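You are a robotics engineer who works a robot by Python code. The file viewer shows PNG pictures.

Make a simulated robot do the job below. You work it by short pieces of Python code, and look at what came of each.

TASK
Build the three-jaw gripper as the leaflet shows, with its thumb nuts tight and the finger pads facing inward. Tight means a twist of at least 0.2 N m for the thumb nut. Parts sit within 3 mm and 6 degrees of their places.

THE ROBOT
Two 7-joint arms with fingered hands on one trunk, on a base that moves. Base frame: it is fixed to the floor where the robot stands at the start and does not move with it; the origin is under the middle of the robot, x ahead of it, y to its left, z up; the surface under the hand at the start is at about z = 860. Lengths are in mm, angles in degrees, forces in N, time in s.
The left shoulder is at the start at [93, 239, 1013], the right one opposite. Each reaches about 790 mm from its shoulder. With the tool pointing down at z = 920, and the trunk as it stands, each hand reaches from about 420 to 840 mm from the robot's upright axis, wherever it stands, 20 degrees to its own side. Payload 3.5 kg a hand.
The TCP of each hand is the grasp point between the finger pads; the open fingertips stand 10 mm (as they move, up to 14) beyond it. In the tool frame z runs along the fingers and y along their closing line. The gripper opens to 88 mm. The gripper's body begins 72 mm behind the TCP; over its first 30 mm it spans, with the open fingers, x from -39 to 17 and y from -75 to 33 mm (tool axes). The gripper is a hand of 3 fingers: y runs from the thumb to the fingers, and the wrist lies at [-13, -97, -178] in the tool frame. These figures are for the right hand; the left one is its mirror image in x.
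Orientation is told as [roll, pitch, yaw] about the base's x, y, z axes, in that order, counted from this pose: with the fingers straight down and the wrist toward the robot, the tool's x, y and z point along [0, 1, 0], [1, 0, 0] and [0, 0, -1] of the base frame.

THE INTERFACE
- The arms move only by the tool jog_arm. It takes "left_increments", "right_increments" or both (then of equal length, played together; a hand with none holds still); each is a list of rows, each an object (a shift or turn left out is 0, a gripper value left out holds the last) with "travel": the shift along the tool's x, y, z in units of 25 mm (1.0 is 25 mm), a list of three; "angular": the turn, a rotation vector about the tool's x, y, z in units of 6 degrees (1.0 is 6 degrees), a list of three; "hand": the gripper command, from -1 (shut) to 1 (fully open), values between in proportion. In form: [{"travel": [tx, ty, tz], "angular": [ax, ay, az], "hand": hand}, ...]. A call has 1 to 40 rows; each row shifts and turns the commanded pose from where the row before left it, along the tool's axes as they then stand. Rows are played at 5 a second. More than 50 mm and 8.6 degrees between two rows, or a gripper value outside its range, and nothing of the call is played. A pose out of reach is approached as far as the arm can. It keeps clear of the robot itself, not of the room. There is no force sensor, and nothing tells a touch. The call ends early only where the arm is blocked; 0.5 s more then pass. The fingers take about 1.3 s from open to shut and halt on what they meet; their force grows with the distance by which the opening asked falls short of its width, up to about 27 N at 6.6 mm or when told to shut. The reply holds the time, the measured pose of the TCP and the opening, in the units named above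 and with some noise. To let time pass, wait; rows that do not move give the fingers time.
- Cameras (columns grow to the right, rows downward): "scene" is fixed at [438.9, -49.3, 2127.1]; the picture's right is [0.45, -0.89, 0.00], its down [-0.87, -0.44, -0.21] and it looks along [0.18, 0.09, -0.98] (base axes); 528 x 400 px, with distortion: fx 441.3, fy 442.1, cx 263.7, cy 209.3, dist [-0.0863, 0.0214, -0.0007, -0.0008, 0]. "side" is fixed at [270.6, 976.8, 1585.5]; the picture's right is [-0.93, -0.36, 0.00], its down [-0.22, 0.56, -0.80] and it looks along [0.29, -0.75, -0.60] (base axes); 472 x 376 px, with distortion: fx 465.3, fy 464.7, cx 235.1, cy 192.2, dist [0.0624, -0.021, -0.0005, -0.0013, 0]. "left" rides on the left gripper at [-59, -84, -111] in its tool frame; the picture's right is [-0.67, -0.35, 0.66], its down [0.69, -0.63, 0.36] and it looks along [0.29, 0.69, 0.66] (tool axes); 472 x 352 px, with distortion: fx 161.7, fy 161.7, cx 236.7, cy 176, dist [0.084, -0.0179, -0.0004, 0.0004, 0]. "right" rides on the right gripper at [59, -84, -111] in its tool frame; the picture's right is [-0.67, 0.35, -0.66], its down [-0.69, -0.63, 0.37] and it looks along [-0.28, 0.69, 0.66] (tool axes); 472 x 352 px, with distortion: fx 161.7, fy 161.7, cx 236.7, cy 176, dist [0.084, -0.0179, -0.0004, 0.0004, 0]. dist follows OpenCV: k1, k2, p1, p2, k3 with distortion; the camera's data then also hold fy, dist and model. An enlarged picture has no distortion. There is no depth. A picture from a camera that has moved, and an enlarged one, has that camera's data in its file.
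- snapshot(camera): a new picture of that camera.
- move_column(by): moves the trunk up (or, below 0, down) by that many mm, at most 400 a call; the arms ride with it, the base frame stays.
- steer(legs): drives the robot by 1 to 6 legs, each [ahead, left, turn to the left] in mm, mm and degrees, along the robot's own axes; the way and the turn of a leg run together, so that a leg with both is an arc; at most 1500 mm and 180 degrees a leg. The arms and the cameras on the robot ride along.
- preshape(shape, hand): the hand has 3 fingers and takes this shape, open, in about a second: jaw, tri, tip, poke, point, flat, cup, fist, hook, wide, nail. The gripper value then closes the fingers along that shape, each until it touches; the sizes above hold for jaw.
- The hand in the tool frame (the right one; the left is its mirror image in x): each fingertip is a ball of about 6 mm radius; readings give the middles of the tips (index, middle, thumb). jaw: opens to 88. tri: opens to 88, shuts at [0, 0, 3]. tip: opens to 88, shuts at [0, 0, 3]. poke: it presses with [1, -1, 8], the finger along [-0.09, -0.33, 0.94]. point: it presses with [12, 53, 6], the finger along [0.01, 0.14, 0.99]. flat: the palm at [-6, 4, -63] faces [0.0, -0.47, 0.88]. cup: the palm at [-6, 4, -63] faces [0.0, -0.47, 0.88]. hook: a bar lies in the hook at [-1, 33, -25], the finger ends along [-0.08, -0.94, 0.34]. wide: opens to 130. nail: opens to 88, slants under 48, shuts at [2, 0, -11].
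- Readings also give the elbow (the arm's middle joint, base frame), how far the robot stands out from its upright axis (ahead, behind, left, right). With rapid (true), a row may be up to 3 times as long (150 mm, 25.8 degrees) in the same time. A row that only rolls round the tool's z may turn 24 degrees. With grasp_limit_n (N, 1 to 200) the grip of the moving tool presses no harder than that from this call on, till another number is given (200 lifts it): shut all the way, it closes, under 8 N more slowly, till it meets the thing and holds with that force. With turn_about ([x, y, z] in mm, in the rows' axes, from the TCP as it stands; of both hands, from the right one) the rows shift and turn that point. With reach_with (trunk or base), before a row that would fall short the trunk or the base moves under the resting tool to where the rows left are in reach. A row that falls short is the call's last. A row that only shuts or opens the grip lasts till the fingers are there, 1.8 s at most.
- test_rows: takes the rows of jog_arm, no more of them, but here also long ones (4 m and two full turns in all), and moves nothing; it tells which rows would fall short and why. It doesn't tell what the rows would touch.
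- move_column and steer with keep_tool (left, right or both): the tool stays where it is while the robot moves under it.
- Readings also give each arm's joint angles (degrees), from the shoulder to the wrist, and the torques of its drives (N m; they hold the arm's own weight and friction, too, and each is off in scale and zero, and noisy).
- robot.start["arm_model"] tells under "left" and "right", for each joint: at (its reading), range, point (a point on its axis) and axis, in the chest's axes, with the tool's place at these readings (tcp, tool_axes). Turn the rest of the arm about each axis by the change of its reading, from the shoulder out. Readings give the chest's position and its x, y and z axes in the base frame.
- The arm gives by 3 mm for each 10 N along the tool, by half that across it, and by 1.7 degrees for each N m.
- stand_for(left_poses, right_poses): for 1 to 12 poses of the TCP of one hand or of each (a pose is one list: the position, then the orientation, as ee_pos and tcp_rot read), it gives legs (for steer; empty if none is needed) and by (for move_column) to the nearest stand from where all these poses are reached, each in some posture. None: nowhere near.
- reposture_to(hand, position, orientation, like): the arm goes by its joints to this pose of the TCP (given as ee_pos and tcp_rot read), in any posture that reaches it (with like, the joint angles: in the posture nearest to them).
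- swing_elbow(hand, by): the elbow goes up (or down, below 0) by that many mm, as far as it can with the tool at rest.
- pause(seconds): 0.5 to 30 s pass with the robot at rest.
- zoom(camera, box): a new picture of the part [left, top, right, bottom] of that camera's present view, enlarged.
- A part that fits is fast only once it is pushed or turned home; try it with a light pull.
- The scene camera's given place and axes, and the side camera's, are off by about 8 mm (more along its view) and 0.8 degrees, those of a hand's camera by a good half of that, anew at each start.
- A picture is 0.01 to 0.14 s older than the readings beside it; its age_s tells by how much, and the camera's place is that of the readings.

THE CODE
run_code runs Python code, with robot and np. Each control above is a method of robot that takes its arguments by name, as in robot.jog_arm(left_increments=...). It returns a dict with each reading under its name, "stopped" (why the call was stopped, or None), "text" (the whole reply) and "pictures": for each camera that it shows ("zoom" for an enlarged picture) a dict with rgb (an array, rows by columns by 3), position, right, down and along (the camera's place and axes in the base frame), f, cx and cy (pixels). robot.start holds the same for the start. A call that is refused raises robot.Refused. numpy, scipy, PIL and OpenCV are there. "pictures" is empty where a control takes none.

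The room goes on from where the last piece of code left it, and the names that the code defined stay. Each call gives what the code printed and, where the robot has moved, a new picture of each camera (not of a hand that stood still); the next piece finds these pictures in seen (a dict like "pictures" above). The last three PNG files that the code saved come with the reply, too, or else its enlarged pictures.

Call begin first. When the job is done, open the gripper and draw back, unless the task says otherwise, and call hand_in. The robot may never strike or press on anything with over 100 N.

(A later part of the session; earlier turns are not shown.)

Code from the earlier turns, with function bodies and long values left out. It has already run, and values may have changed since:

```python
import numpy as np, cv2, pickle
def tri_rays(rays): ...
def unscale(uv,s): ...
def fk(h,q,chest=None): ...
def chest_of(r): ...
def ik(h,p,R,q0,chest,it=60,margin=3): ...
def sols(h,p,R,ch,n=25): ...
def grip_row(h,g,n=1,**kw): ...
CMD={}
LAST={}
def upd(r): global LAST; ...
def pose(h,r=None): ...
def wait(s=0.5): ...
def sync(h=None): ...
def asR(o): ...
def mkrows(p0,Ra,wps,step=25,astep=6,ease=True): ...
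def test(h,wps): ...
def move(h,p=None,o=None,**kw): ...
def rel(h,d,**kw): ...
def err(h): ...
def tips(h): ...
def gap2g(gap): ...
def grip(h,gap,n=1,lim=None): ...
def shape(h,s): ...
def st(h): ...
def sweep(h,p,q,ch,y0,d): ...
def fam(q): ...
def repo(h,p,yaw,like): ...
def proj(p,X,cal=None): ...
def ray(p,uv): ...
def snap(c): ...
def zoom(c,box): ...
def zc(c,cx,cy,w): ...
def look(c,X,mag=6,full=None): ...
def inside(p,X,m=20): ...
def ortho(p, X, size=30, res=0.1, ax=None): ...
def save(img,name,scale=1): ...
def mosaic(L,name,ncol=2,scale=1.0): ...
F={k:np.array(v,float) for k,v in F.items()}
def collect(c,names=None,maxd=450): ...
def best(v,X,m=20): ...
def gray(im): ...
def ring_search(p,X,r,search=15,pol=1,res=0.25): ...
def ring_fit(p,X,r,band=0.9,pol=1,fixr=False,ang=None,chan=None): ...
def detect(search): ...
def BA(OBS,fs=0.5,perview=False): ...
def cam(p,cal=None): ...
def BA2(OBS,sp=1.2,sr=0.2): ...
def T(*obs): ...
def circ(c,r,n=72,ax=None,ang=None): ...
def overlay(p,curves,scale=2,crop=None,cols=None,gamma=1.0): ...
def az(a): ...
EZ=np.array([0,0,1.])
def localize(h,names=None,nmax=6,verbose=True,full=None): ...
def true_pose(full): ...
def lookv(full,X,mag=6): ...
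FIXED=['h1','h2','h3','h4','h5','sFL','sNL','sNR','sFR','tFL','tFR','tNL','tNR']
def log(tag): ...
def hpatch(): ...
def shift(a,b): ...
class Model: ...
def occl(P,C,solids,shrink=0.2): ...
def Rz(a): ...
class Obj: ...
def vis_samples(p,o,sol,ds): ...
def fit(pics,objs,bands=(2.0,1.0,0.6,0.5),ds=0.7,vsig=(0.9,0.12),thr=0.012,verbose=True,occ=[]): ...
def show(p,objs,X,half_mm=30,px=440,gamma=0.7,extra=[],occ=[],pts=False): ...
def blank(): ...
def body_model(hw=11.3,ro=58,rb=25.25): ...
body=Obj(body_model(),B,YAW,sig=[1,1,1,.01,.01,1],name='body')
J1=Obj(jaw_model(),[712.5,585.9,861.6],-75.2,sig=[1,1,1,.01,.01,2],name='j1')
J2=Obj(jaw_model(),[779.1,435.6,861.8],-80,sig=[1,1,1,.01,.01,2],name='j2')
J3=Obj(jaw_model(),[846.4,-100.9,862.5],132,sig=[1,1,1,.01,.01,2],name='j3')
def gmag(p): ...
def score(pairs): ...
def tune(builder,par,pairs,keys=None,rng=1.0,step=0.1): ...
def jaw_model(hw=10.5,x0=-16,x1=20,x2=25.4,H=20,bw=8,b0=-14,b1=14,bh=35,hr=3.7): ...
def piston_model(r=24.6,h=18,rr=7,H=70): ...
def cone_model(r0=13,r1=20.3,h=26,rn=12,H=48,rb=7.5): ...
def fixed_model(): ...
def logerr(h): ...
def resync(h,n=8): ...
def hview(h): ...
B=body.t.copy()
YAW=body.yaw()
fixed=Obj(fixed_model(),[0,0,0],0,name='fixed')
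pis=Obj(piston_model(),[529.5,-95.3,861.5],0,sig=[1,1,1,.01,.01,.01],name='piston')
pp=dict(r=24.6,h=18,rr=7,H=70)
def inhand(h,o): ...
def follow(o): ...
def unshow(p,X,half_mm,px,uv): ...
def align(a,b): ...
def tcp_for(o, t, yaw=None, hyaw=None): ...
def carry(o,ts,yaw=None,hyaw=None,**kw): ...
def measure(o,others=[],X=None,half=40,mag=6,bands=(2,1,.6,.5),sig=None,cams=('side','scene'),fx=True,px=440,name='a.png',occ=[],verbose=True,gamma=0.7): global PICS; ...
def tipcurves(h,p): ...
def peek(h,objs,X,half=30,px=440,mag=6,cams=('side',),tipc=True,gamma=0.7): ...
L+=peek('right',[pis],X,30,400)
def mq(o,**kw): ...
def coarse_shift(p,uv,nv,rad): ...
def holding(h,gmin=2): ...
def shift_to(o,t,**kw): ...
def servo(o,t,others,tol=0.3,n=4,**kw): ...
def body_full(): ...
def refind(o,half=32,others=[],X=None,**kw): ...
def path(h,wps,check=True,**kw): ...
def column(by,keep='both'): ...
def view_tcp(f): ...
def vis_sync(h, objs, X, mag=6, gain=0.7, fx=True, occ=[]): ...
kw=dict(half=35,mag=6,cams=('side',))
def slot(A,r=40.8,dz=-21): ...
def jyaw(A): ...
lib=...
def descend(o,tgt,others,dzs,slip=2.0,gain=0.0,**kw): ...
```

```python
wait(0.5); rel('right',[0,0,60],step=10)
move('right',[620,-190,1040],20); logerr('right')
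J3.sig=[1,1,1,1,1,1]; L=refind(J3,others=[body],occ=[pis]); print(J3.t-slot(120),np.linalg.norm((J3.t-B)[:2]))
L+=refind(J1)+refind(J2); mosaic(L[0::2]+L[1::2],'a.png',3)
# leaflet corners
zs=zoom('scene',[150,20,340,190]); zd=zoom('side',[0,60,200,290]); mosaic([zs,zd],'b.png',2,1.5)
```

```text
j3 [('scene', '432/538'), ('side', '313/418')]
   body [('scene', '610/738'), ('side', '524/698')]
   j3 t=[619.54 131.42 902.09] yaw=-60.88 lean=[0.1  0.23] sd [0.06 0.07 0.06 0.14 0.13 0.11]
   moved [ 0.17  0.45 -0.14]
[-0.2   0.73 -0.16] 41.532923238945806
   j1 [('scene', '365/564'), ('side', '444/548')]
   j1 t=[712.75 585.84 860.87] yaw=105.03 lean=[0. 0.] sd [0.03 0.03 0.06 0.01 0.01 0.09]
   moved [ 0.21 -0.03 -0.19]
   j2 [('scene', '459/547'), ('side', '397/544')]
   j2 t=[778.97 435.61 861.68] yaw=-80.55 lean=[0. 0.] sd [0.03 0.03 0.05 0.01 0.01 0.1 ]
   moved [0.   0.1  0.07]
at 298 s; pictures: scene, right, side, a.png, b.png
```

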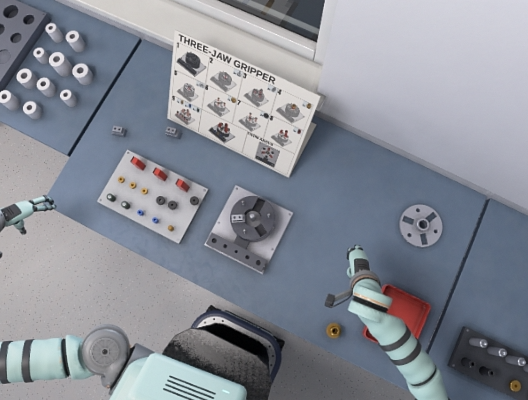

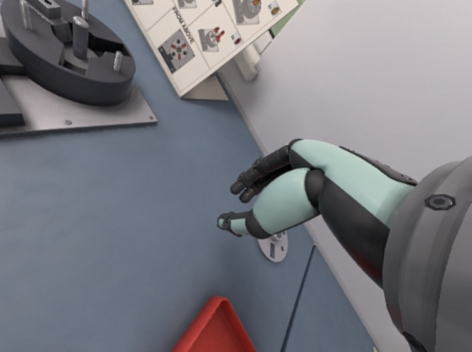

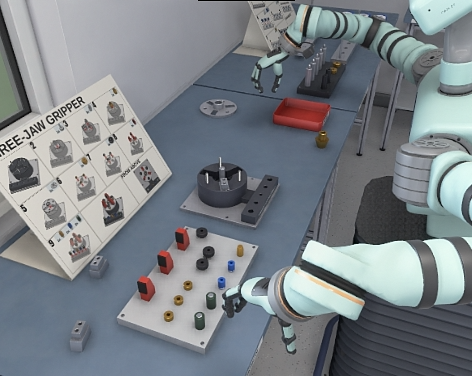

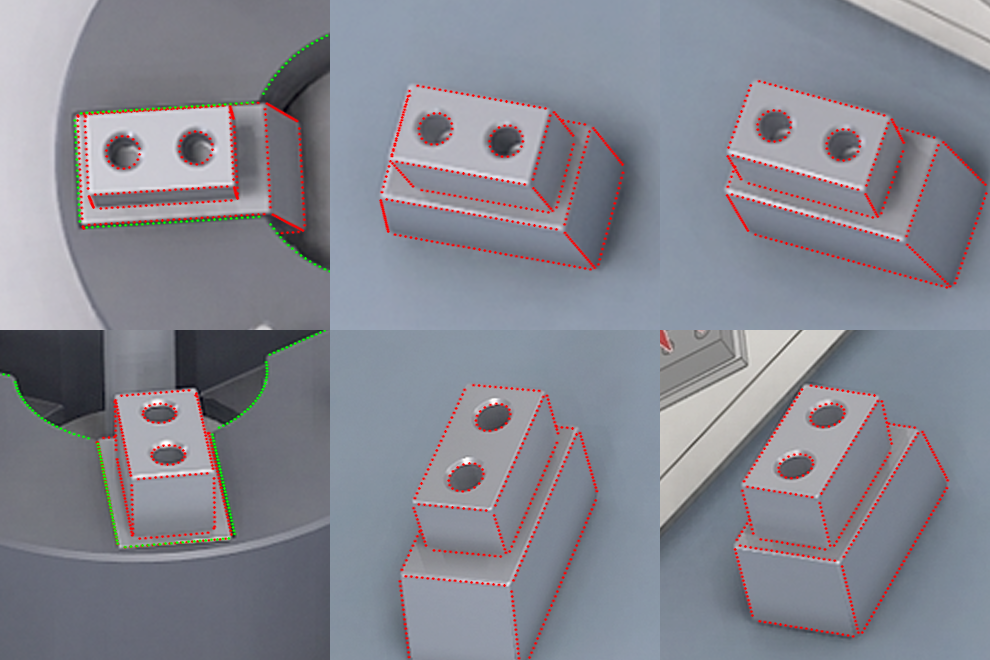

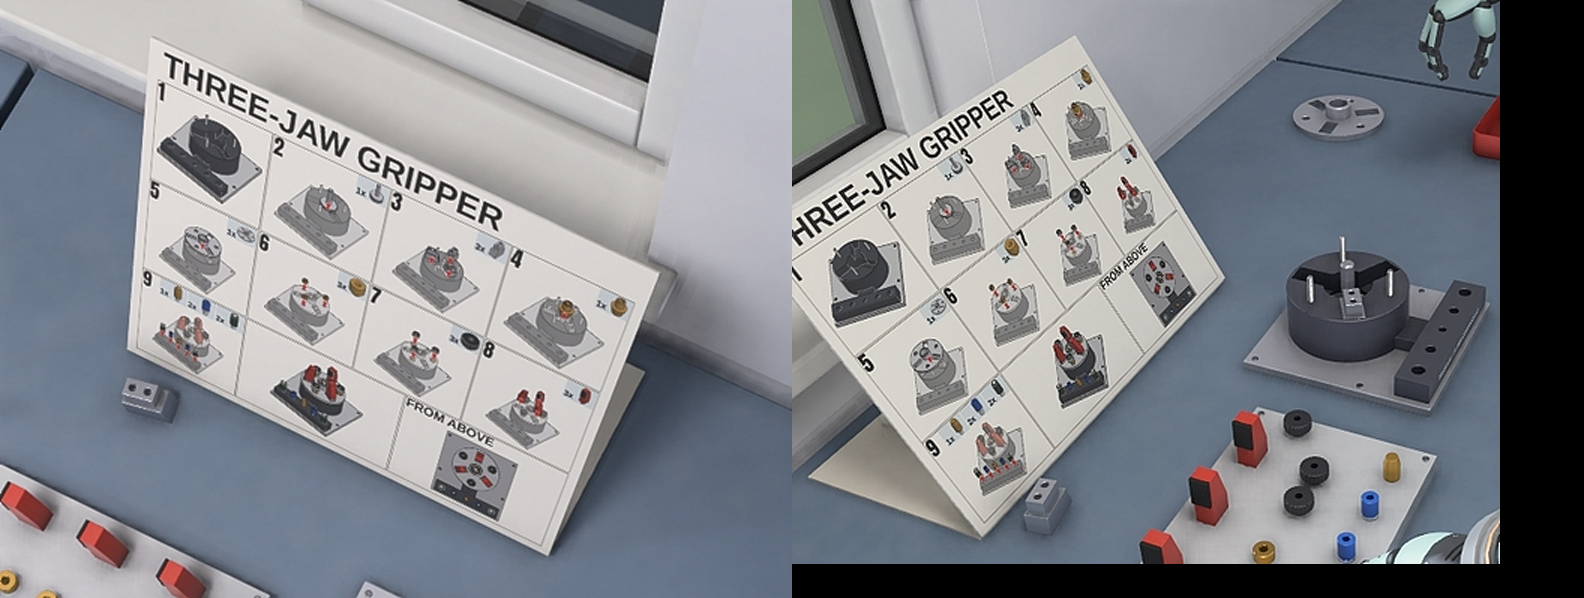

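```python
J3.sig=None
for nm,u,v in [('BL',(127,350),(190,540)),('BR',(549,555),(433,278)),('TR',(659,270),(283,37))]:
    print(nm,*tri_rays([ray(zs,unscale(u,1.5)),ray(zd,unscale(v,1.5))]))
move('left',[520,450,1120],0)
repo('left',[560,420,1100],10,[55,60,-55,105,75,-75,70])
for j,A in[(J1,240),(J2,0)]:
    y=j.yaw()+(-90 if j is J1 else 90); y2=y+((jyaw(A)-j.yaw()+180)%360-180); G=j.w([0,0,33]); print(y,y2)
    print(test('left',[(G+90*EZ,y),(G,y),(G+110*EZ,y),(slot(A,dz=80),y2),(slot(A,dz=12),y2)]))
```

```text
BL [816.6  476.53 863.55] [0.03, 0.03]
BR [805.    56.04 866.13] [0.6, 0.6]
TR [ 955.55   53.69 1124.84] [2.03, 2.03]
ik [ 58. 118. -34. 116. 117. -75.  60.] 0.02099686182354521
left pos [ 560.   420.9 1100.4] rpy [-0.   0.2 10.3] err [ 0.    0.9   0.4  -0.04  0.2   0.3 ] gap 86.7 tips [[-4.5, 47.7, 2.9], [9.6, 49.9, 3.2], [0.4, -50.4, 1.1]] q [58, 119, -34, 116, 117, -74, 60]
15.02942114720966 -30.835557686437454
every row is in reach
left fingertips at the last pose, as now bent (base frame): [[657.0, 31.0, 932.0], [666.0, 42.0, 932.0], [576.0, 86.0, 934.0]]
9.448100512084551 -90.83555768643745
every row is in reach
left fingertips at the last pose, as now bent (base frame): [[675.0, 47.0, 932.0], [689.0, 44.0, 932.0], [681.0, 144.0, 934.0]]
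at 302 s; pictures: scene, left, side
```

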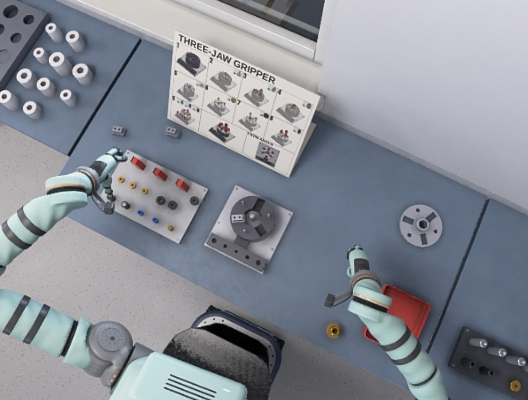

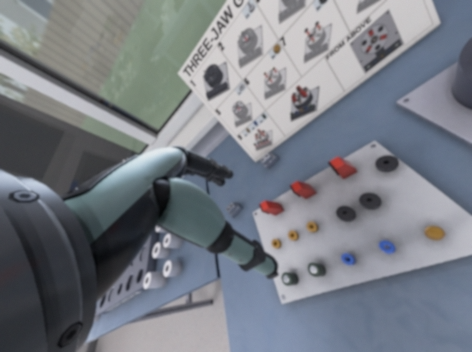

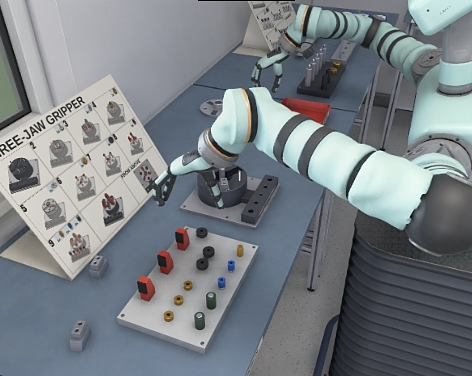

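```python
grip('left',32)
y=J1.yaw()-90; G=J1.w([1.0,0,34.9-2.3])
path('left',[(G+100*EZ,y),(G+20*EZ,y)]); logerr('left')
X=J1.w([0,0,25]); a=vis_sync('left',[J1],X,gain=0.5)
move('left',G,y,step=8); logerr('left')
mosaic([show(a,[J1],X,35,400)]+peek('left',[J1],X,35,400),'a.png',3); st('left')
```

```text
j1 [('left', '390/544')]
   fixed [('left', '31/32')]
   view d [ 0.97  0.04 -1.09  0.15  0.13  0.06]
   true-cmd [-0.25 -0.58 -1.11] reading-cmd [ 0.21 -0.91 -0.27 -0.12  0.07 -0.03]
left pos [711.8 585.4 894.7] rpy [-0.1  0.1 15. ] err [-0.69 -1.41  1.23 -0.12  0.07 -0.03] gap 32.3 tips [[-4.7, 22.0, 3.1], [9.4, 21.8, 3.5], [0.0, -23.5, 3.4]] q [52, 77, -38, 59, 95, -60, 25]
at 311 s; pictures: scene, left, side, a.png
```

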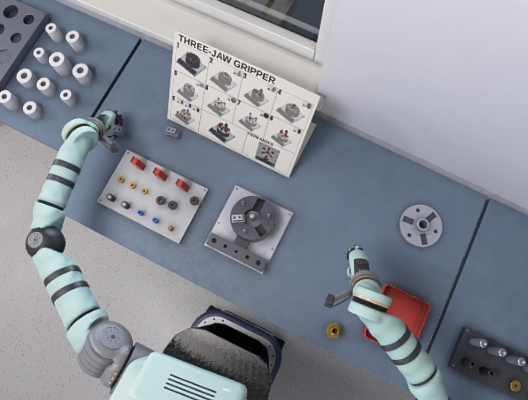

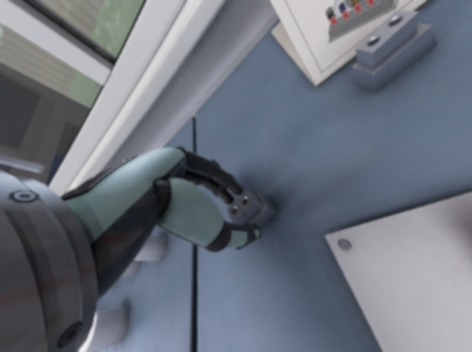

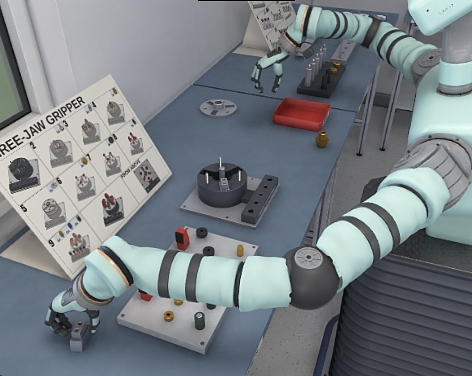

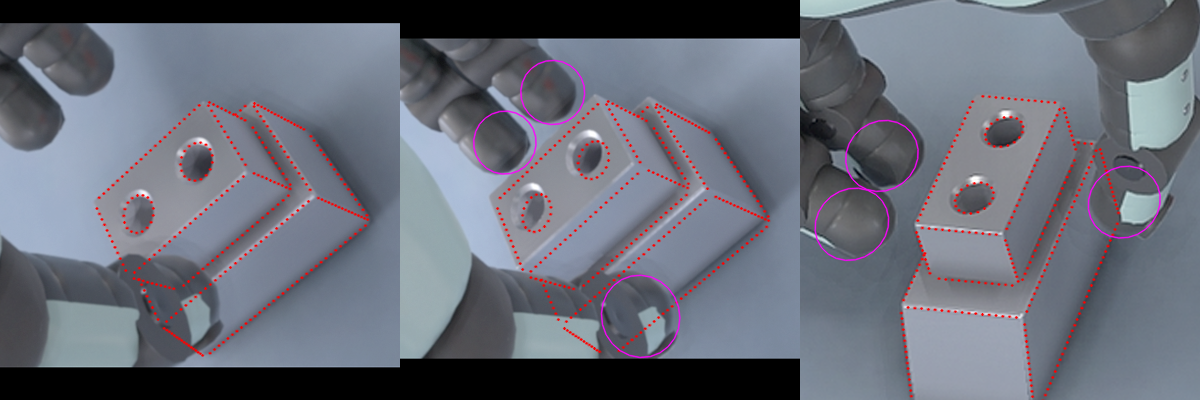

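```python
CMD['left']=(CMD['left'][0]+[-0.6,-0.4,0.4],CMD['left'][1]); move('left',G,y); print(LAST['left_elbow'])
grip('left',0,lim=6); wait(0.7); st('left'); inhand('left',J1)
rel('left',[0,0,7],step=3); follow(J1); J1.sig=[2,2,2,3,3,3]
measure(J1,fx=False,name='b.png',**kw); print(J1.hp); holding('left',6)
assert abs(J1.t[2]-867.5)<3
rel('left',[0,0,105],step=15); follow(J1); holding('left',6)
carry(J1,[[640,250,975],slot(240,dz=45)],yaw=jyaw(240),step=20); holding('left',6)
carry(J1,[slot(240,dz=12)],yaw=jyaw(240),step=8); holding('left',6)
measure(J1,[body],occ=[pis,J3],**kw); print(J1.hp,J1.t-slot(240,dz=12)); st('left'); print(LAST['left_elbow'])
```

```text
[333.3, 500.9, 1082.6]
left pos [712.6 587.3 893. ] rpy [-0.1  0.1 15. ] err [ 0.11  0.49 -0.47 -0.12  0.07 -0.03] gap 12.6 tips [[-5.1, 11.1, 3.5], [9.9, 11.2, 2.8], [0.2, -14.4, 2.2]] q [53, 76, -38, 58, 95, -60, 24]
   j1 [('left', '332/531'), ('side', '393/548')]
   j1 t=[711.19 583.8  867.88] yaw=106.60 lean=[1.13 2.03] sd [0.35 0.32 0.58 0.16 0.13 0.13]
   view d [ 0.54 -0.27 -0.53  0.15 -0.02  0.  ]
[-2.57 -2.04 32.59]
   j1 [('left', '374/519'), ('side', '98/540')]
   body [('left', '137/244'), ('side', '307/629')]
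   fixed [('side', '7/144'), ('left', '63/90'), ('left', '86/115'), ('left', '41/69')]
   j1 t=[619.35  61.19 934.58] yaw=59.26 lean=[-2.06 -0.43] sd [0.08 0.08 0.09 0.17 0.17 0.18]
   view d [ 0.24 -1.47 -0.52  0.05  0.06 -0.09]
[-1.27 -2.14 33.29] [ 0.64  1.16 -0.67]
left pos [621.3  59.6 966. ] rpy [  1.6  -1.7 -32.4] err [ 0.78 -1.2  -1.95 -0.1  -0.03  0.  ] gap 12.1 tips [[-5.1, 11.1, 3.5], [9.0, 10.8, 3.1], [0.2, -14.4, 2.2]] q [78, 52, -55, 116, 84, -89, 73]
[449.5, 392.8, 1093.3]
at 328 s; pictures: scene, left, side, b.png, a.png
```

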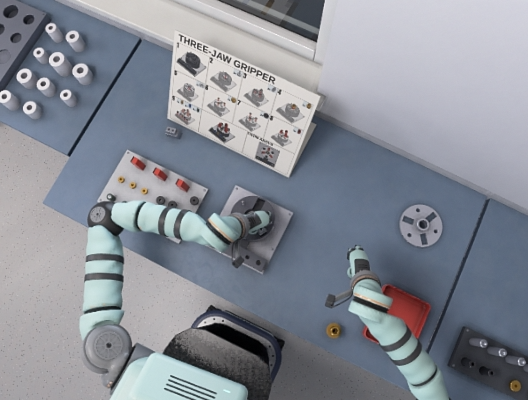

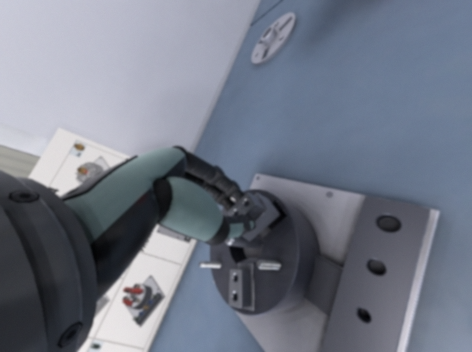

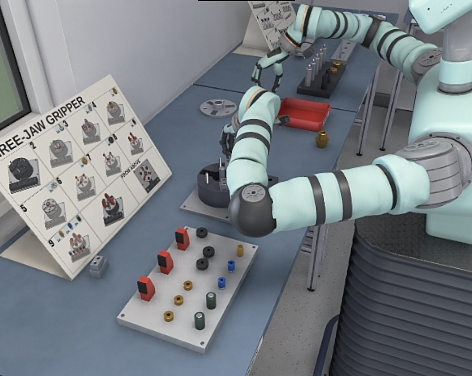

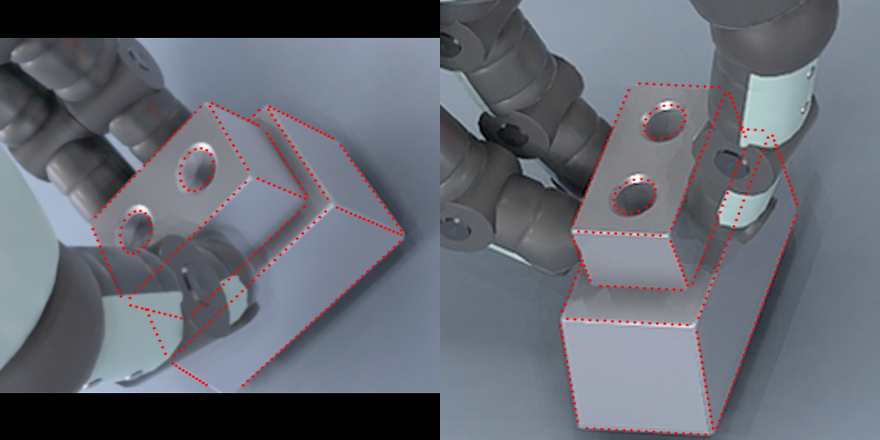

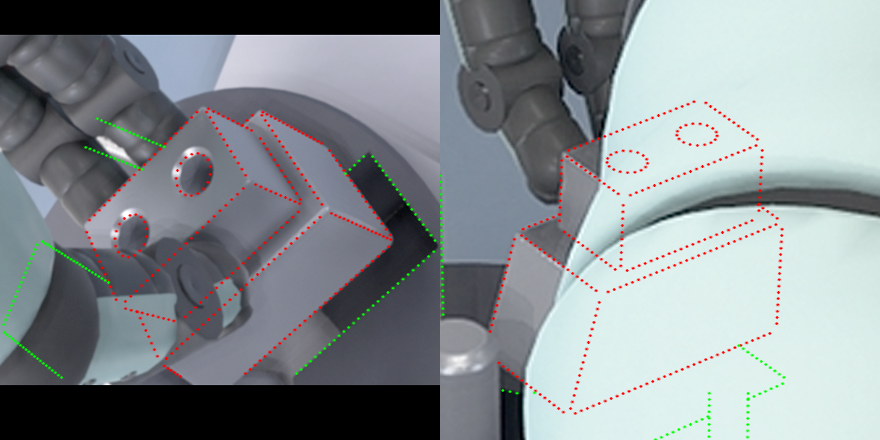

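```python
lib=r'''
def handpics(h,X,mag,fx=True,nx=3,maxd=260):
    f=snap(h); f['view']={'d':np.zeros(6),'tcp':CMD[h][0].copy()}; p=lookv(f,X,mag); extra=[]
    if fx:
        for k in sorted(FIXED,key=lambda k:np.linalg.norm(F[k]-f['position'])):
            if len(extra)<nx and inside(f,F[k],14) and np.linalg.norm(F[k]-f['position'])<maxd and not any(inside(z,F[k],30) for z in extra+[p]): extra.append(lookv(f,F[k],4))
    return p,extra
def measure(o,others=[],X=None,half=40,mag=6,bands=(1.2,1,.6,.5),coarse=4,sig=None,cams=('side','scene'),fx=True,px=400,name='a.png',occ=[],verbose=True,gamma=0.7,held=True):
    global PICS
    X=o.w([0,0,getattr(o,'zc',10)]) if X is None else np.array(X,float); wait(0.5); P=[]; extra=[]
    for c in ([o.h] if held else [])+list(cams):
        if c in('left','right'):
            own=held and c==o.h; p,e=handpics(c,X,mag if own else 6,fx,3 if own else 2,260 if own else 400); P.append(p); extra+=e
        else: P.append(look(c,X))
    if sig is not None: o.sig=sig
    fit(P+extra,[o]+others+([fixed] if fx else []),bands=bands,coarse=coarse,occ=occ,verbose=verbose)
    if held: inhand(o.h,o)
    PICS=P; o.X=X
    mosaic([show(p,[o]+others,X,half,px,occ=occ,gamma=gamma) for p in P],name,len(P))
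    return P
'''
open('lib18.py','w').write(lib); exec(lib)
move('right',[650,-130,985],60); st('right')
kw=dict(half=35,mag=6,cams=('right',))
measure(J1,[body],occ=[pis,J3],**kw); print(J1.hp,J1.t-slot(240,dz=12))
```

```text
right pos [ 648.7 -131.1  983.8] rpy [ 0.4 -0.1 59.9] err [-1.3  -1.1  -1.2   0.29  0.3  -0.1 ] gap 19.8 tips [[4.5, 17.0, 3.9], [-8.6, 17.2, 2.7], [0.0, -18.2, 2.9]] q [69, 56, -38, 102, 111, -88, 20]
   j1 [('left', '368/525'), ('right', '396/548'), ('right', '103/129')]
   body [('left', '139/250'), ('right', '425/498'), ('right', '94/133')]
   fixed [('right', '27/32'), ('left', '63/89'), ('left', '86/115'), ('left', '37/69'), ('right', '166/202'), ('right', '55/78')]
   j1 t=[619.81  61.5  934.26] yaw=59.96 lean=[-2.6  -0.51] sd [0.05 0.07 0.07 0.13 0.1  0.1 ]
   view d [ 0.28 -1.44 -0.66  0.05  0.03 -0.12]
   view d [-1.27 -1.01  1.09  0.09 -0.17  0.05]
[-0.77 -1.92 33.64] [ 1.1   1.47 -0.99]
at 330 s; pictures: scene, right, side, a.png
```

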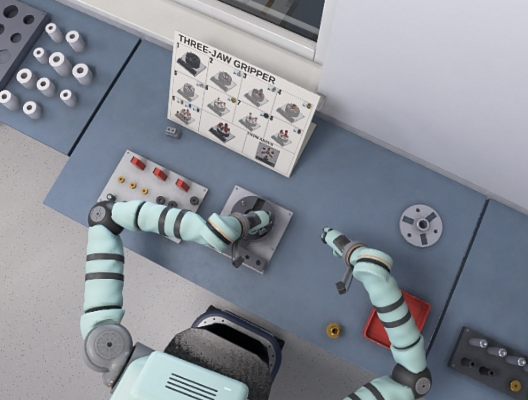

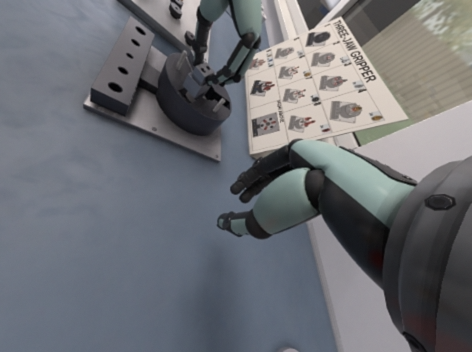

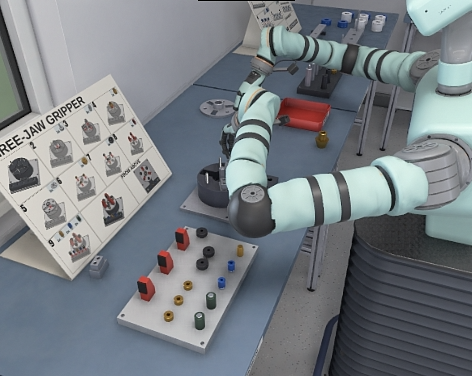

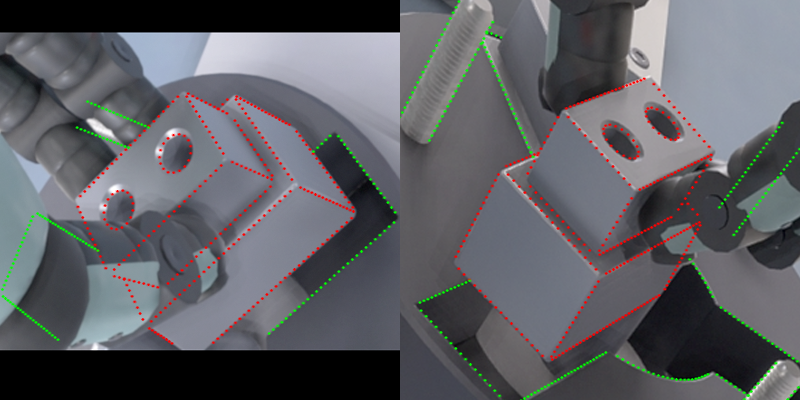

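```python
oc=[pis,J3]
carry(J1,[slot(240,dz=6)],yaw=jyaw(240),step=5); measure(J1,[body],occ=oc,verbose=False,**kw); print(J1)
servo(J1,slot(240,dz=2.5),[body],tol=0.3,n=5,occ=oc,**kw)
descend(J1,slot(240),[body],[5,5],occ=oc,**kw)
```

```text
j1 t=[618.77  61.27 930.17] yaw=59.27 lean=[-0.19 -0.38]
  servo off [ 0.14 -0.15  0.52] lean [-0.3  -0.39] yaw 59.2 gap 12.1
  down: off [ 0.34 -0.04 18.35] lean [-0.32 -0.67] yaw 59.1 hp [ 0.45 -2.25 32.86] gap 12.1
  down: off [-0.54 -1.06 14.49] lean [-0.38  1.29] yaw 58.6 hp [-0.88 -2.43 31.72] gap 12.7
at 336 s; pictures: scene, left, side, a.png
```

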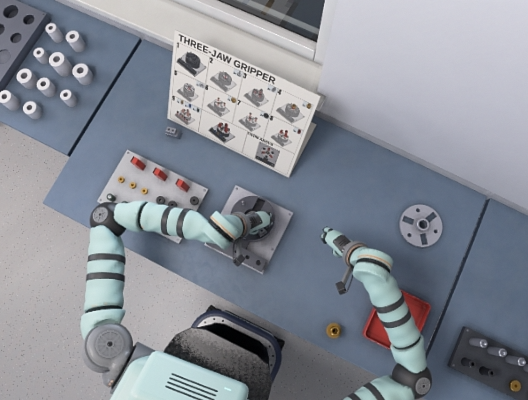

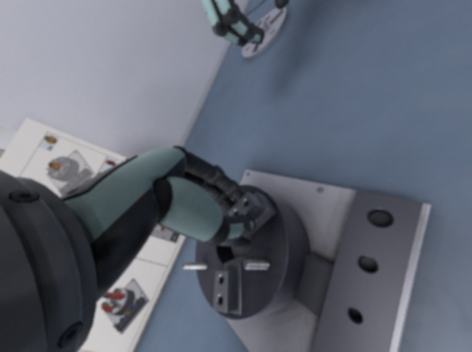

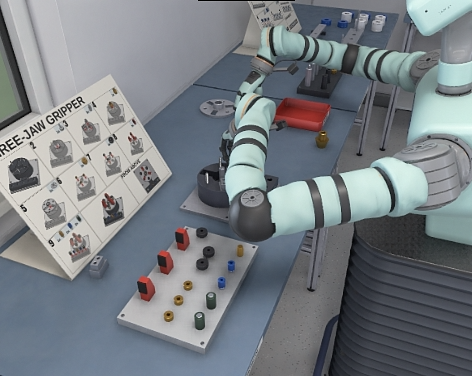

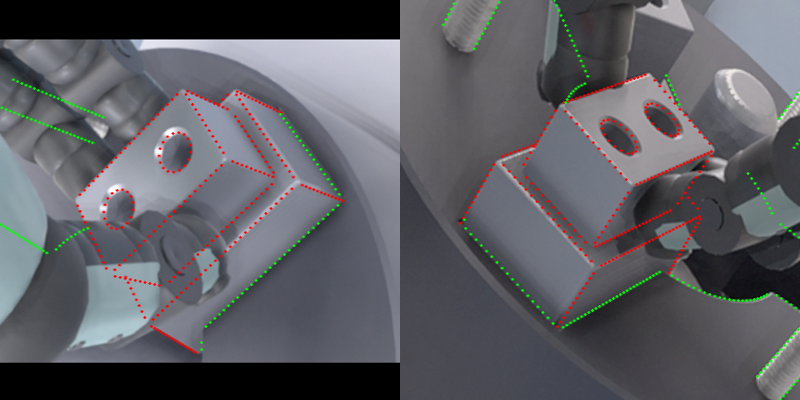

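```python
descend(J1,slot(240),[body],[5,5,3],slip=2.5,occ=oc,**kw); st('left')
```

```text
down: off [-0.27 -0.5   8.94] lean [-0.43  0.49] yaw 58.7 hp [-0.26 -2.51 32.27] gap 12.7
  down: off [-0.33 -0.55  3.07] lean [-0.83 -0.07] yaw 59.1 hp [-0.34 -2.53 33.15] gap 12.7
  down: off [-0.23 -0.46  0.91] lean [-0.86  0.25] yaw 59.2 hp [-0.21 -2.5  32.31] gap 12.7
left pos [620.9  59.6 934.6] rpy [ -0.1   0.2 -33. ] err [ 0.02  1.24 -0.85 -0.01 -0.12  0.15] gap 12.7 tips [[-4.9, 10.8, 3.3], [9.9, 10.3, 2.9], [0.2, -14.4, 2.2]] q [75, 51, -56, 115, 82, -86, 71]
at 341 s; pictures: scene, left, side, a.png
```

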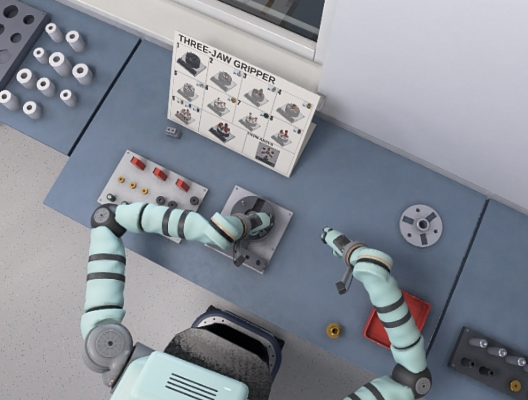

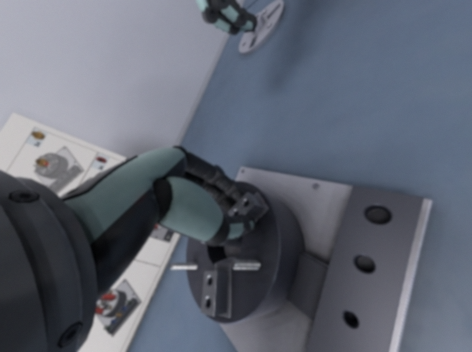

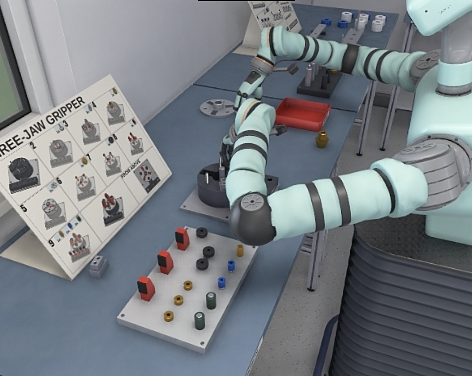

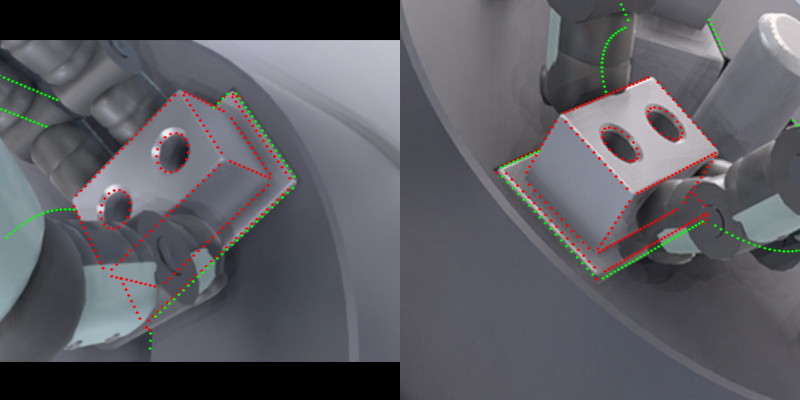

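```python
rel('left',[0,0,-1.2]); grip('left',22); wait(0.5); rel('left',[0,0,65],step=10); logerr('left')
grip('left',30)
y=J2.yaw()+90; G=J2.w([3.5,0,34.9-2.3])
path('left',[([660,280,1010],0),(G+[-25,0,100],y)]); logerr('left')
J1.sig=[1,1,1,1,1,1]; J1.t=slot(240); measure(J1,[body],occ=oc,held=False,half=35,cams=('right','scene'),name='b.png'); print(J1.t-slot(240)); J1.sig=None
move('left',G+20*EZ,y); logerr('left')
X=J2.w([0,0,25]); a=vis_sync('left',[J2],X,gain=0.5)
move('left',G,y,step=8); logerr('left')
mosaic([show(a,[J2],X,35,400)]+peek('left',[J2],X,45,400),'a.png',3); st('left')
```

```text
j1 [('right', '310/383'), ('scene', '420/536'), ('right', '215/306')]
   body [('right', '401/475'), ('scene', '544/737'), ('right', '2/3'), ('right', '112/139')]
   fixed [('scene', '152/250'), ('right', '161/198'), ('right', '54/77')]
   j1 t=[618.06  59.71 902.42] yaw=59.17 lean=[0.02 0.01] sd [0.06 0.07 0.07 0.14 0.12 0.09]
   view d [-0.14 -0.6   1.72 -0.03 -0.31  0.02]
[-0.65 -0.32  0.18]
   j2 [('left', '384/545')]
   fixed []
   view d [-0.67 -0.83  0.53 -0.06  0.07  0.01]
   true-cmd [-0.61 -0.38 -0.39] reading-cmd [ 0.95  0.44 -1.28  0.03 -0.2   0.15]
left pos [779.8 433.6 893.8] rpy [ 0.  -0.2  9.6] err [ 0.25  1.44 -0.48  0.03 -0.2   0.15] gap 29.3 tips [[-4.8, 21.4, 3.6], [8.8, 20.9, 4.6], [-0.4, -22.5, 2.8]] q [65, 66, -48, 66, 83, -66, 44]
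at 356 s; pictures: scene, left, side, b.png, a.png
```

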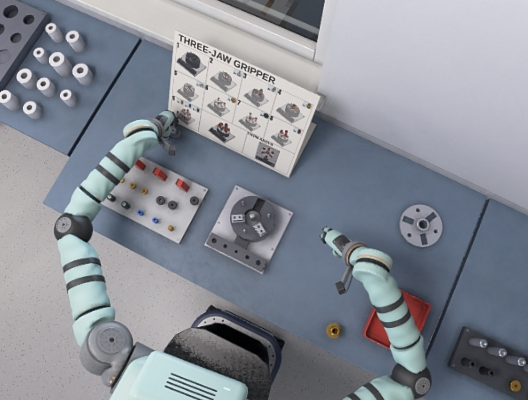

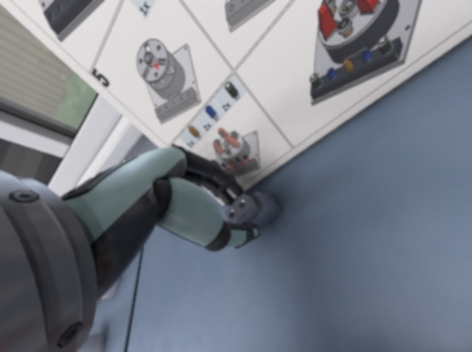

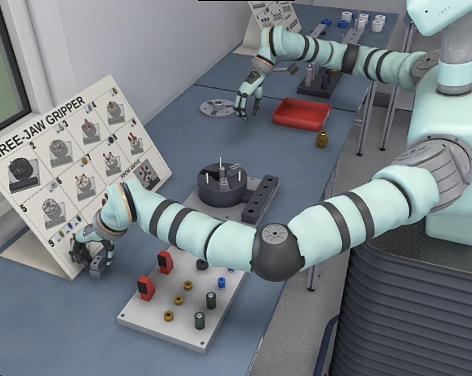

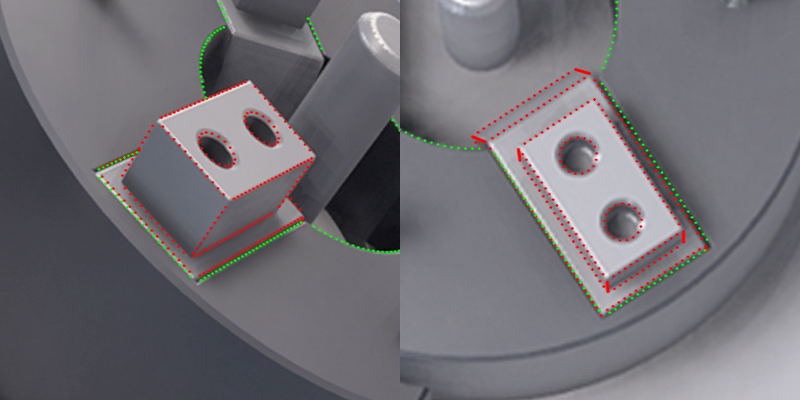

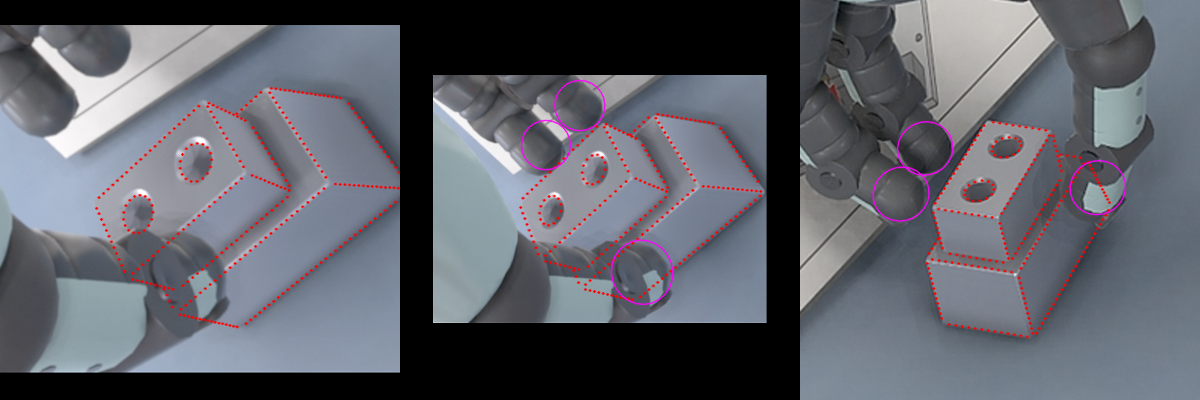

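```python
grip('left',0,lim=6); wait(0.7); st('left'); inhand('left',J2)
rel('left',[0,0,7],step=3); follow(J2); J2.sig=[2,2,2,3,3,3]
measure(J2,fx=False,name='b.png',half=35,cams=('side',)); print(J2.hp); holding('left',6)
assert abs(J2.t[2]-868)<3
rel('left',[-20,0,105],step=15); follow(J2); holding('left',6)
carry(J2,[[690,260,975]],yaw=-130,step=20); holding('left',6)
carry(J2,[slot(0,dz=45)],yaw=jyaw(0),step=20); holding('left',6)
carry(J2,[slot(0,dz=12)],yaw=jyaw(0),step=8); holding('left',6)
oc=[pis,J3,J1]
measure(J2,[body],occ=oc,**kw); print(J2.hp,J2.t-slot(0,dz=12)); st('left'); print(LAST['left_elbow'])
```

```text
left pos [779.8 433.7 893.7] rpy [ 0.  -0.2  9.6] err [ 0.25  1.54 -0.58  0.03 -0.2   0.15] gap 12.4 tips [[-5.2, 10.9, 3.1], [9.0, 10.5, 3.5], [-0.3, -11.8, 2.1]] q [65, 66, -48, 66, 83, -66, 44]
   j2 [('left', '373/545'), ('side', '419/545')]
   j2 t=[777.17 435.44 866.97] yaw=-77.63 lean=[0.31 0.3 ] sd [0.37 0.4  0.52 0.13 0.12 0.13]
   view d [-0.05  0.25 -0.4   0.05 -0.01  0.04]
[ 3.63 -1.81 34.31]
   j2 [('left', '395/545'), ('right', '363/548')]
   body [('left', '77/77'), ('right', '270/322'), ('left', '29/29'), ('right', '73/131')]
   fixed [('left', '2/16'), ('right', '23/25'), ('left', '57/119'), ('left', '17/32'), ('left', '31/32'), ('right', '163/202'), ('right', '60/78')]
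   j2 t=[679.57  96.73 934.97] yaw=177.96 lean=[ 0.77 -1.24] sd [0.05 0.07 0.06 0.14 0.1  0.13]
   view d [-0.24  2.11 -0.43 -0.05 -0.18 -0.12]
   view d [-0.49  0.04  0.53  0.12 -0.2   0.04]
[ 2.63 -4.01 34.58] [-0.85  2.26 -0.28]
left pos [678.6  92.4 967.8] rpy [  0.1  -0.1 -93.8] err [ 2.06 -0.72 -1.75  0.26  0.13 -0.04] gap 9.5 tips [[-5.2, 10.9, 3.1], [9.2, 10.8, 3.9], [1.8, -13.2, 2.7]] q [78, 43, -43, 76, 131, -100, -18]
[469.7, 356.0, 1072.0]
at 370 s; pictures: scene, left, side, b.png, a.png
```

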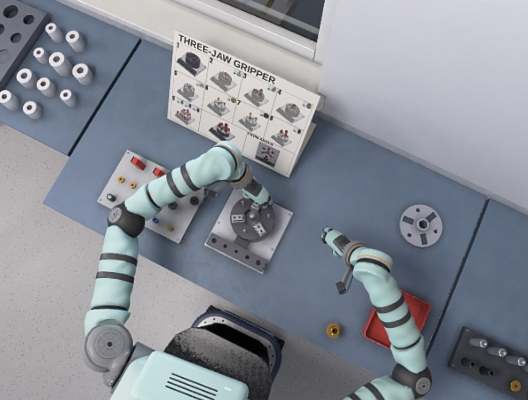

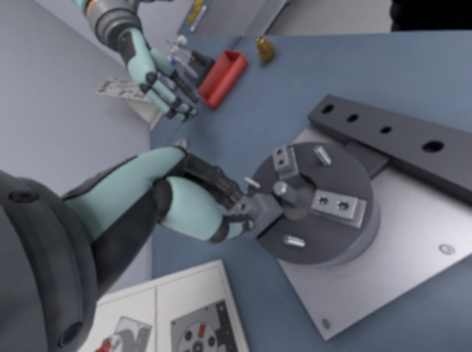

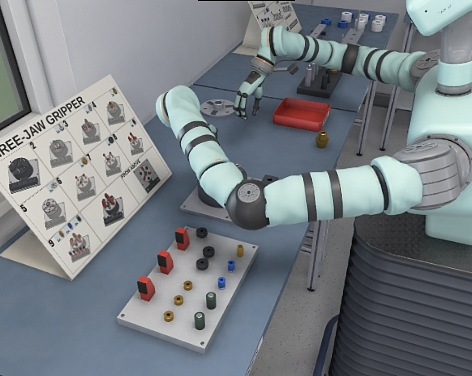

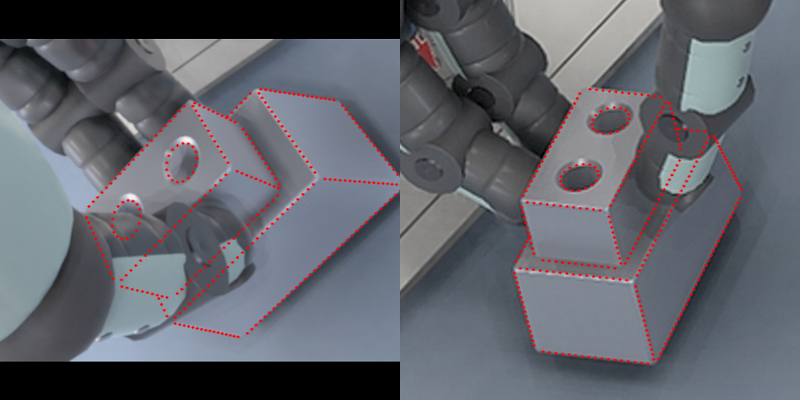

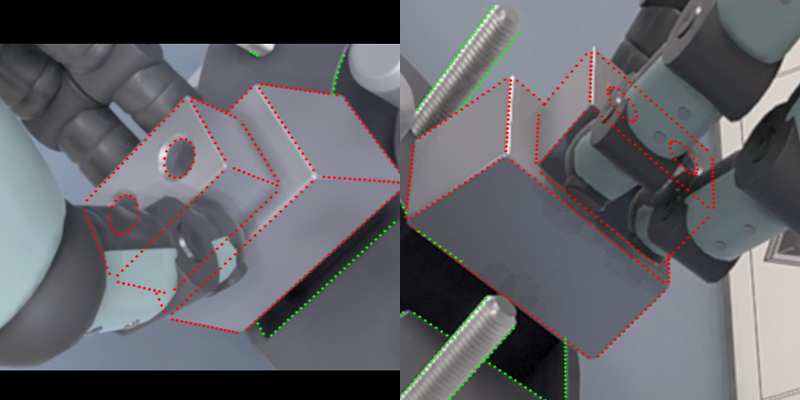

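```python
kw=dict(half=35,mag=4.5,cams=('right','scene'))
carry(J2,[slot(0,dz=6)],yaw=jyaw(0),step=5); measure(J2,[body],occ=oc,verbose=False,**kw); print(J2)
servo(J2,slot(0,dz=2.5),[body],tol=0.3,n=5,occ=oc,**kw)
if descend(J2,slot(0),[body],[5,5],occ=oc,**kw):
    descend(J2,slot(0),[body],[6,5],slip=2.5,occ=oc,**kw)
```

```text
j2 t=[680.94  94.83 929.44] yaw=-179.19 lean=[-0.3  0.5]
  servo off [-0.34  0.11  0.42] lean [-0.26  0.4 ] yaw -179.1 gap 9.4
  servo off [-0.59 -0.73 -1.16] lean [-0.3   0.41] yaw -179.1 gap 9.4
  servo off [ 0.37 -0.14 -0.39] lean [-0.31  0.47] yaw -179.2 gap 9.4
  servo off [-0.34 -0.07  0.21] lean [-0.31  0.45] yaw -179.2 gap 9.4
  servo off [ 1.13 -0.33  0.33] lean [-2.86  1.7 ] yaw -177.8 gap 10.3
  down: off [ 2.32  0.16 20.78] lean [-4.42  0.57] yaw -178.9 hp [ 4.62 -3.76 33.08] gap 10.5
  down: off [ 3.2   0.08 19.17] lean [-9.86  0.18] yaw -179.3 hp [ 5.57 -3.62 29.71] gap 11.1
  it stopped following
at 380 s; pictures: scene, left, side, a.png
```

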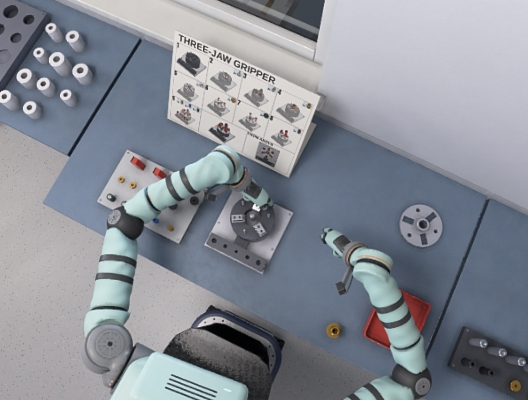

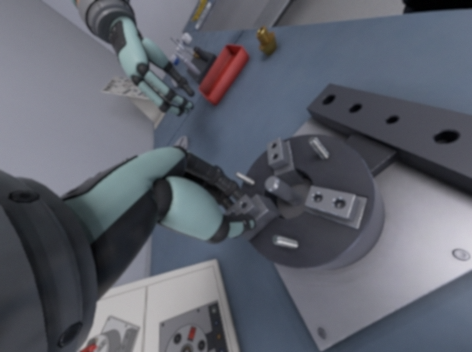

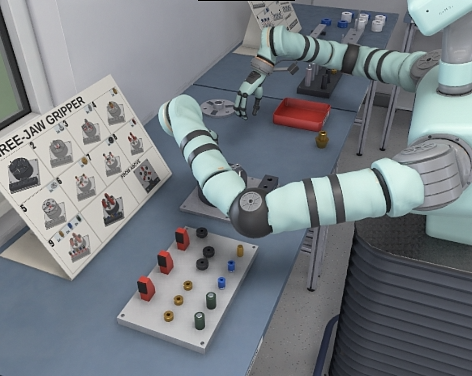

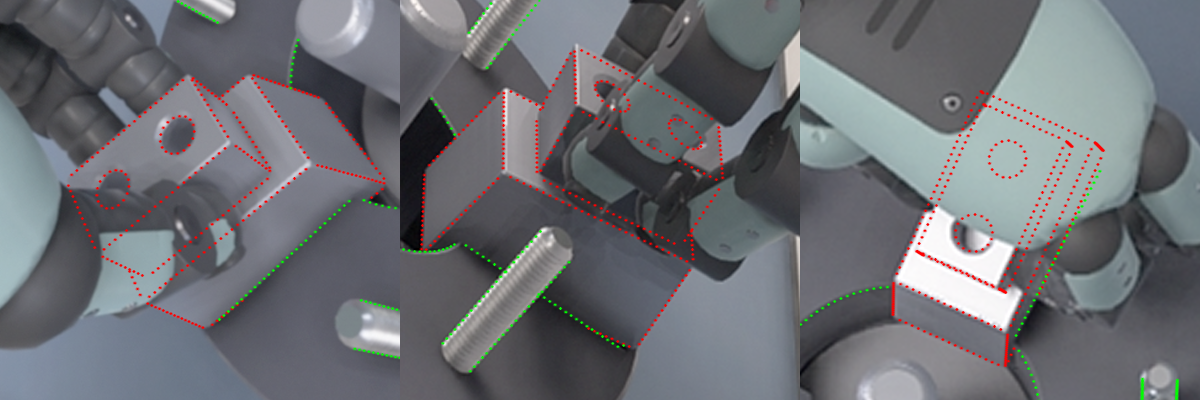

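```python
rel('left',[0,0,10],step=3); follow(J2); measure(J2,[body],occ=oc,verbose=False,**kw); print(J2,J2.hp)
carry(J2,[slot(0,39.5,dz=6)],yaw=jyaw(0),step=4,astep=3); measure(J2,[body],occ=oc,verbose=False,**kw); print(J2,J2.hp)
carry(J2,[slot(0,39.5,dz=4)],yaw=jyaw(0),step=4,astep=3); measure(J2,[body],occ=oc,verbose=False,**kw); print(J2,J2.hp,J2.t-slot(0,39.5,4)); st('left')
```

```text
j2 t=[683.71  94.15 927.6 ] yaw=-178.73 lean=[-6.04  2.03] [ 5.6  -3.33 33.54]
j2 t=[679.03  94.29 928.49] yaw=178.60 lean=[ 1.  -0.6] [ 5.59 -3.13 34.3 ]
j2 t=[679.45  94.96 927.24] yaw=179.04 lean=[0.28 0.04] [ 5.89 -3.62 34.29] [ 0.33  0.47 -0.01]
left pos [677.6  92.3 960.2] rpy [ -4.   -0.3 -93.9] err [ 1.87  0.54 -1.68 -0.    0.01  0.02] gap 10.2 tips [[-5.2, 10.9, 3.1], [10.1, 9.8, 2.2], [-0.3, -13.1, 2.5]] q [79, 41, -44, 71, 135, -102, -18]
at 385 s; pictures: scene, left, side, a.png
```

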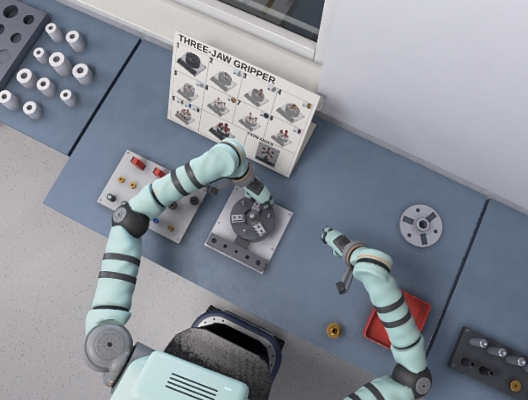

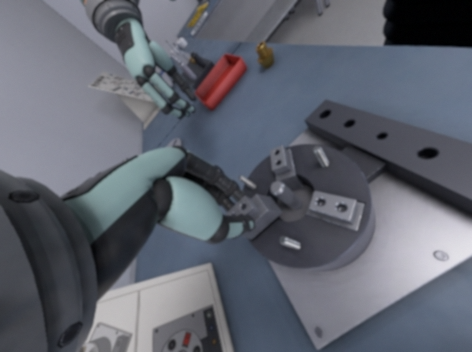

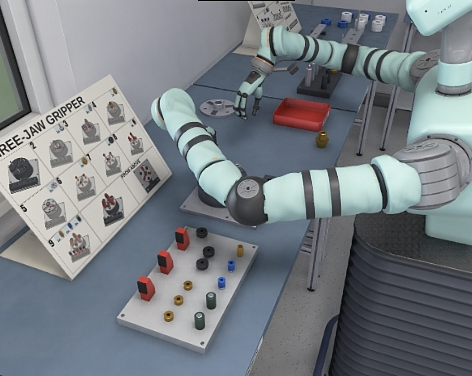

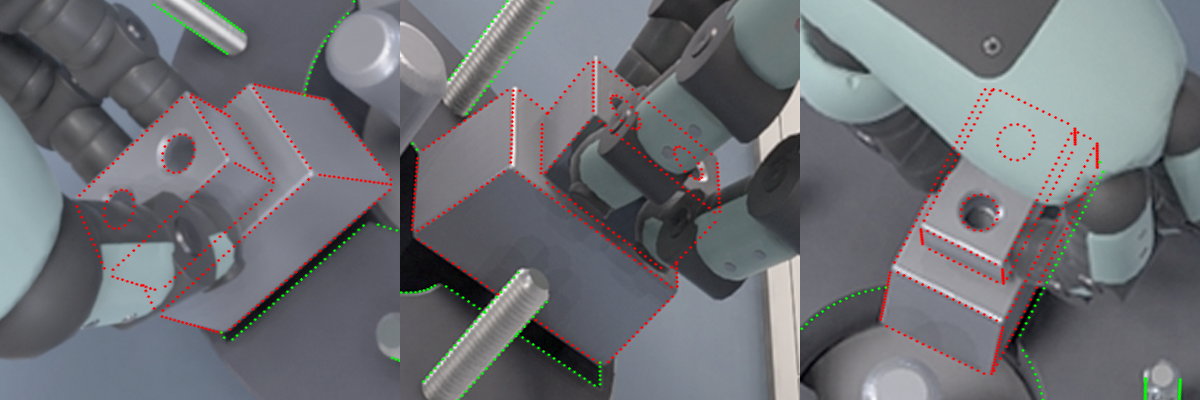

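```python
if descend(J2,slot(0,39.5),[body],[2.5,3,4],gain=0.7,occ=oc,**kw):
    descend(J2,slot(0,41),[body],[6,5,3],gain=0.6,slip=2.5,occ=oc,**kw)
```

```text
down: off [ 0.27  0.05 22.11] lean [ 0.26 -0.01] yaw 179.1 hp [ 6.1  -3.54 34.66] gap 10.2
  down: off [-0.27  0.02 19.39] lean [0.13 0.09] yaw 179.2 hp [ 5.72 -3.52 34.4 ] gap 10.2
  down: off [-0.    0.28 15.57] lean [0.23 0.27] yaw 179.3 hp [ 5.77 -3.8  34.22] gap 10.2
  down: off [-1.62  0.04  9.83] lean [-0.19  0.01] yaw -179.5 hp [ 4.75 -3.65 34.03] gap 9.6
  down: off [-0.51 -0.07  4.15] lean [-0.37  0.28] yaw -180.0 hp [ 4.94 -3.58 34.7 ] gap 9.6
  down: off [ 0.05 -0.17  1.36] lean [-0.95  0.71] yaw 179.8 hp [ 5.18 -3.45 34.47] gap 9.5
at 395 s; pictures: scene, left, side, a.png
```

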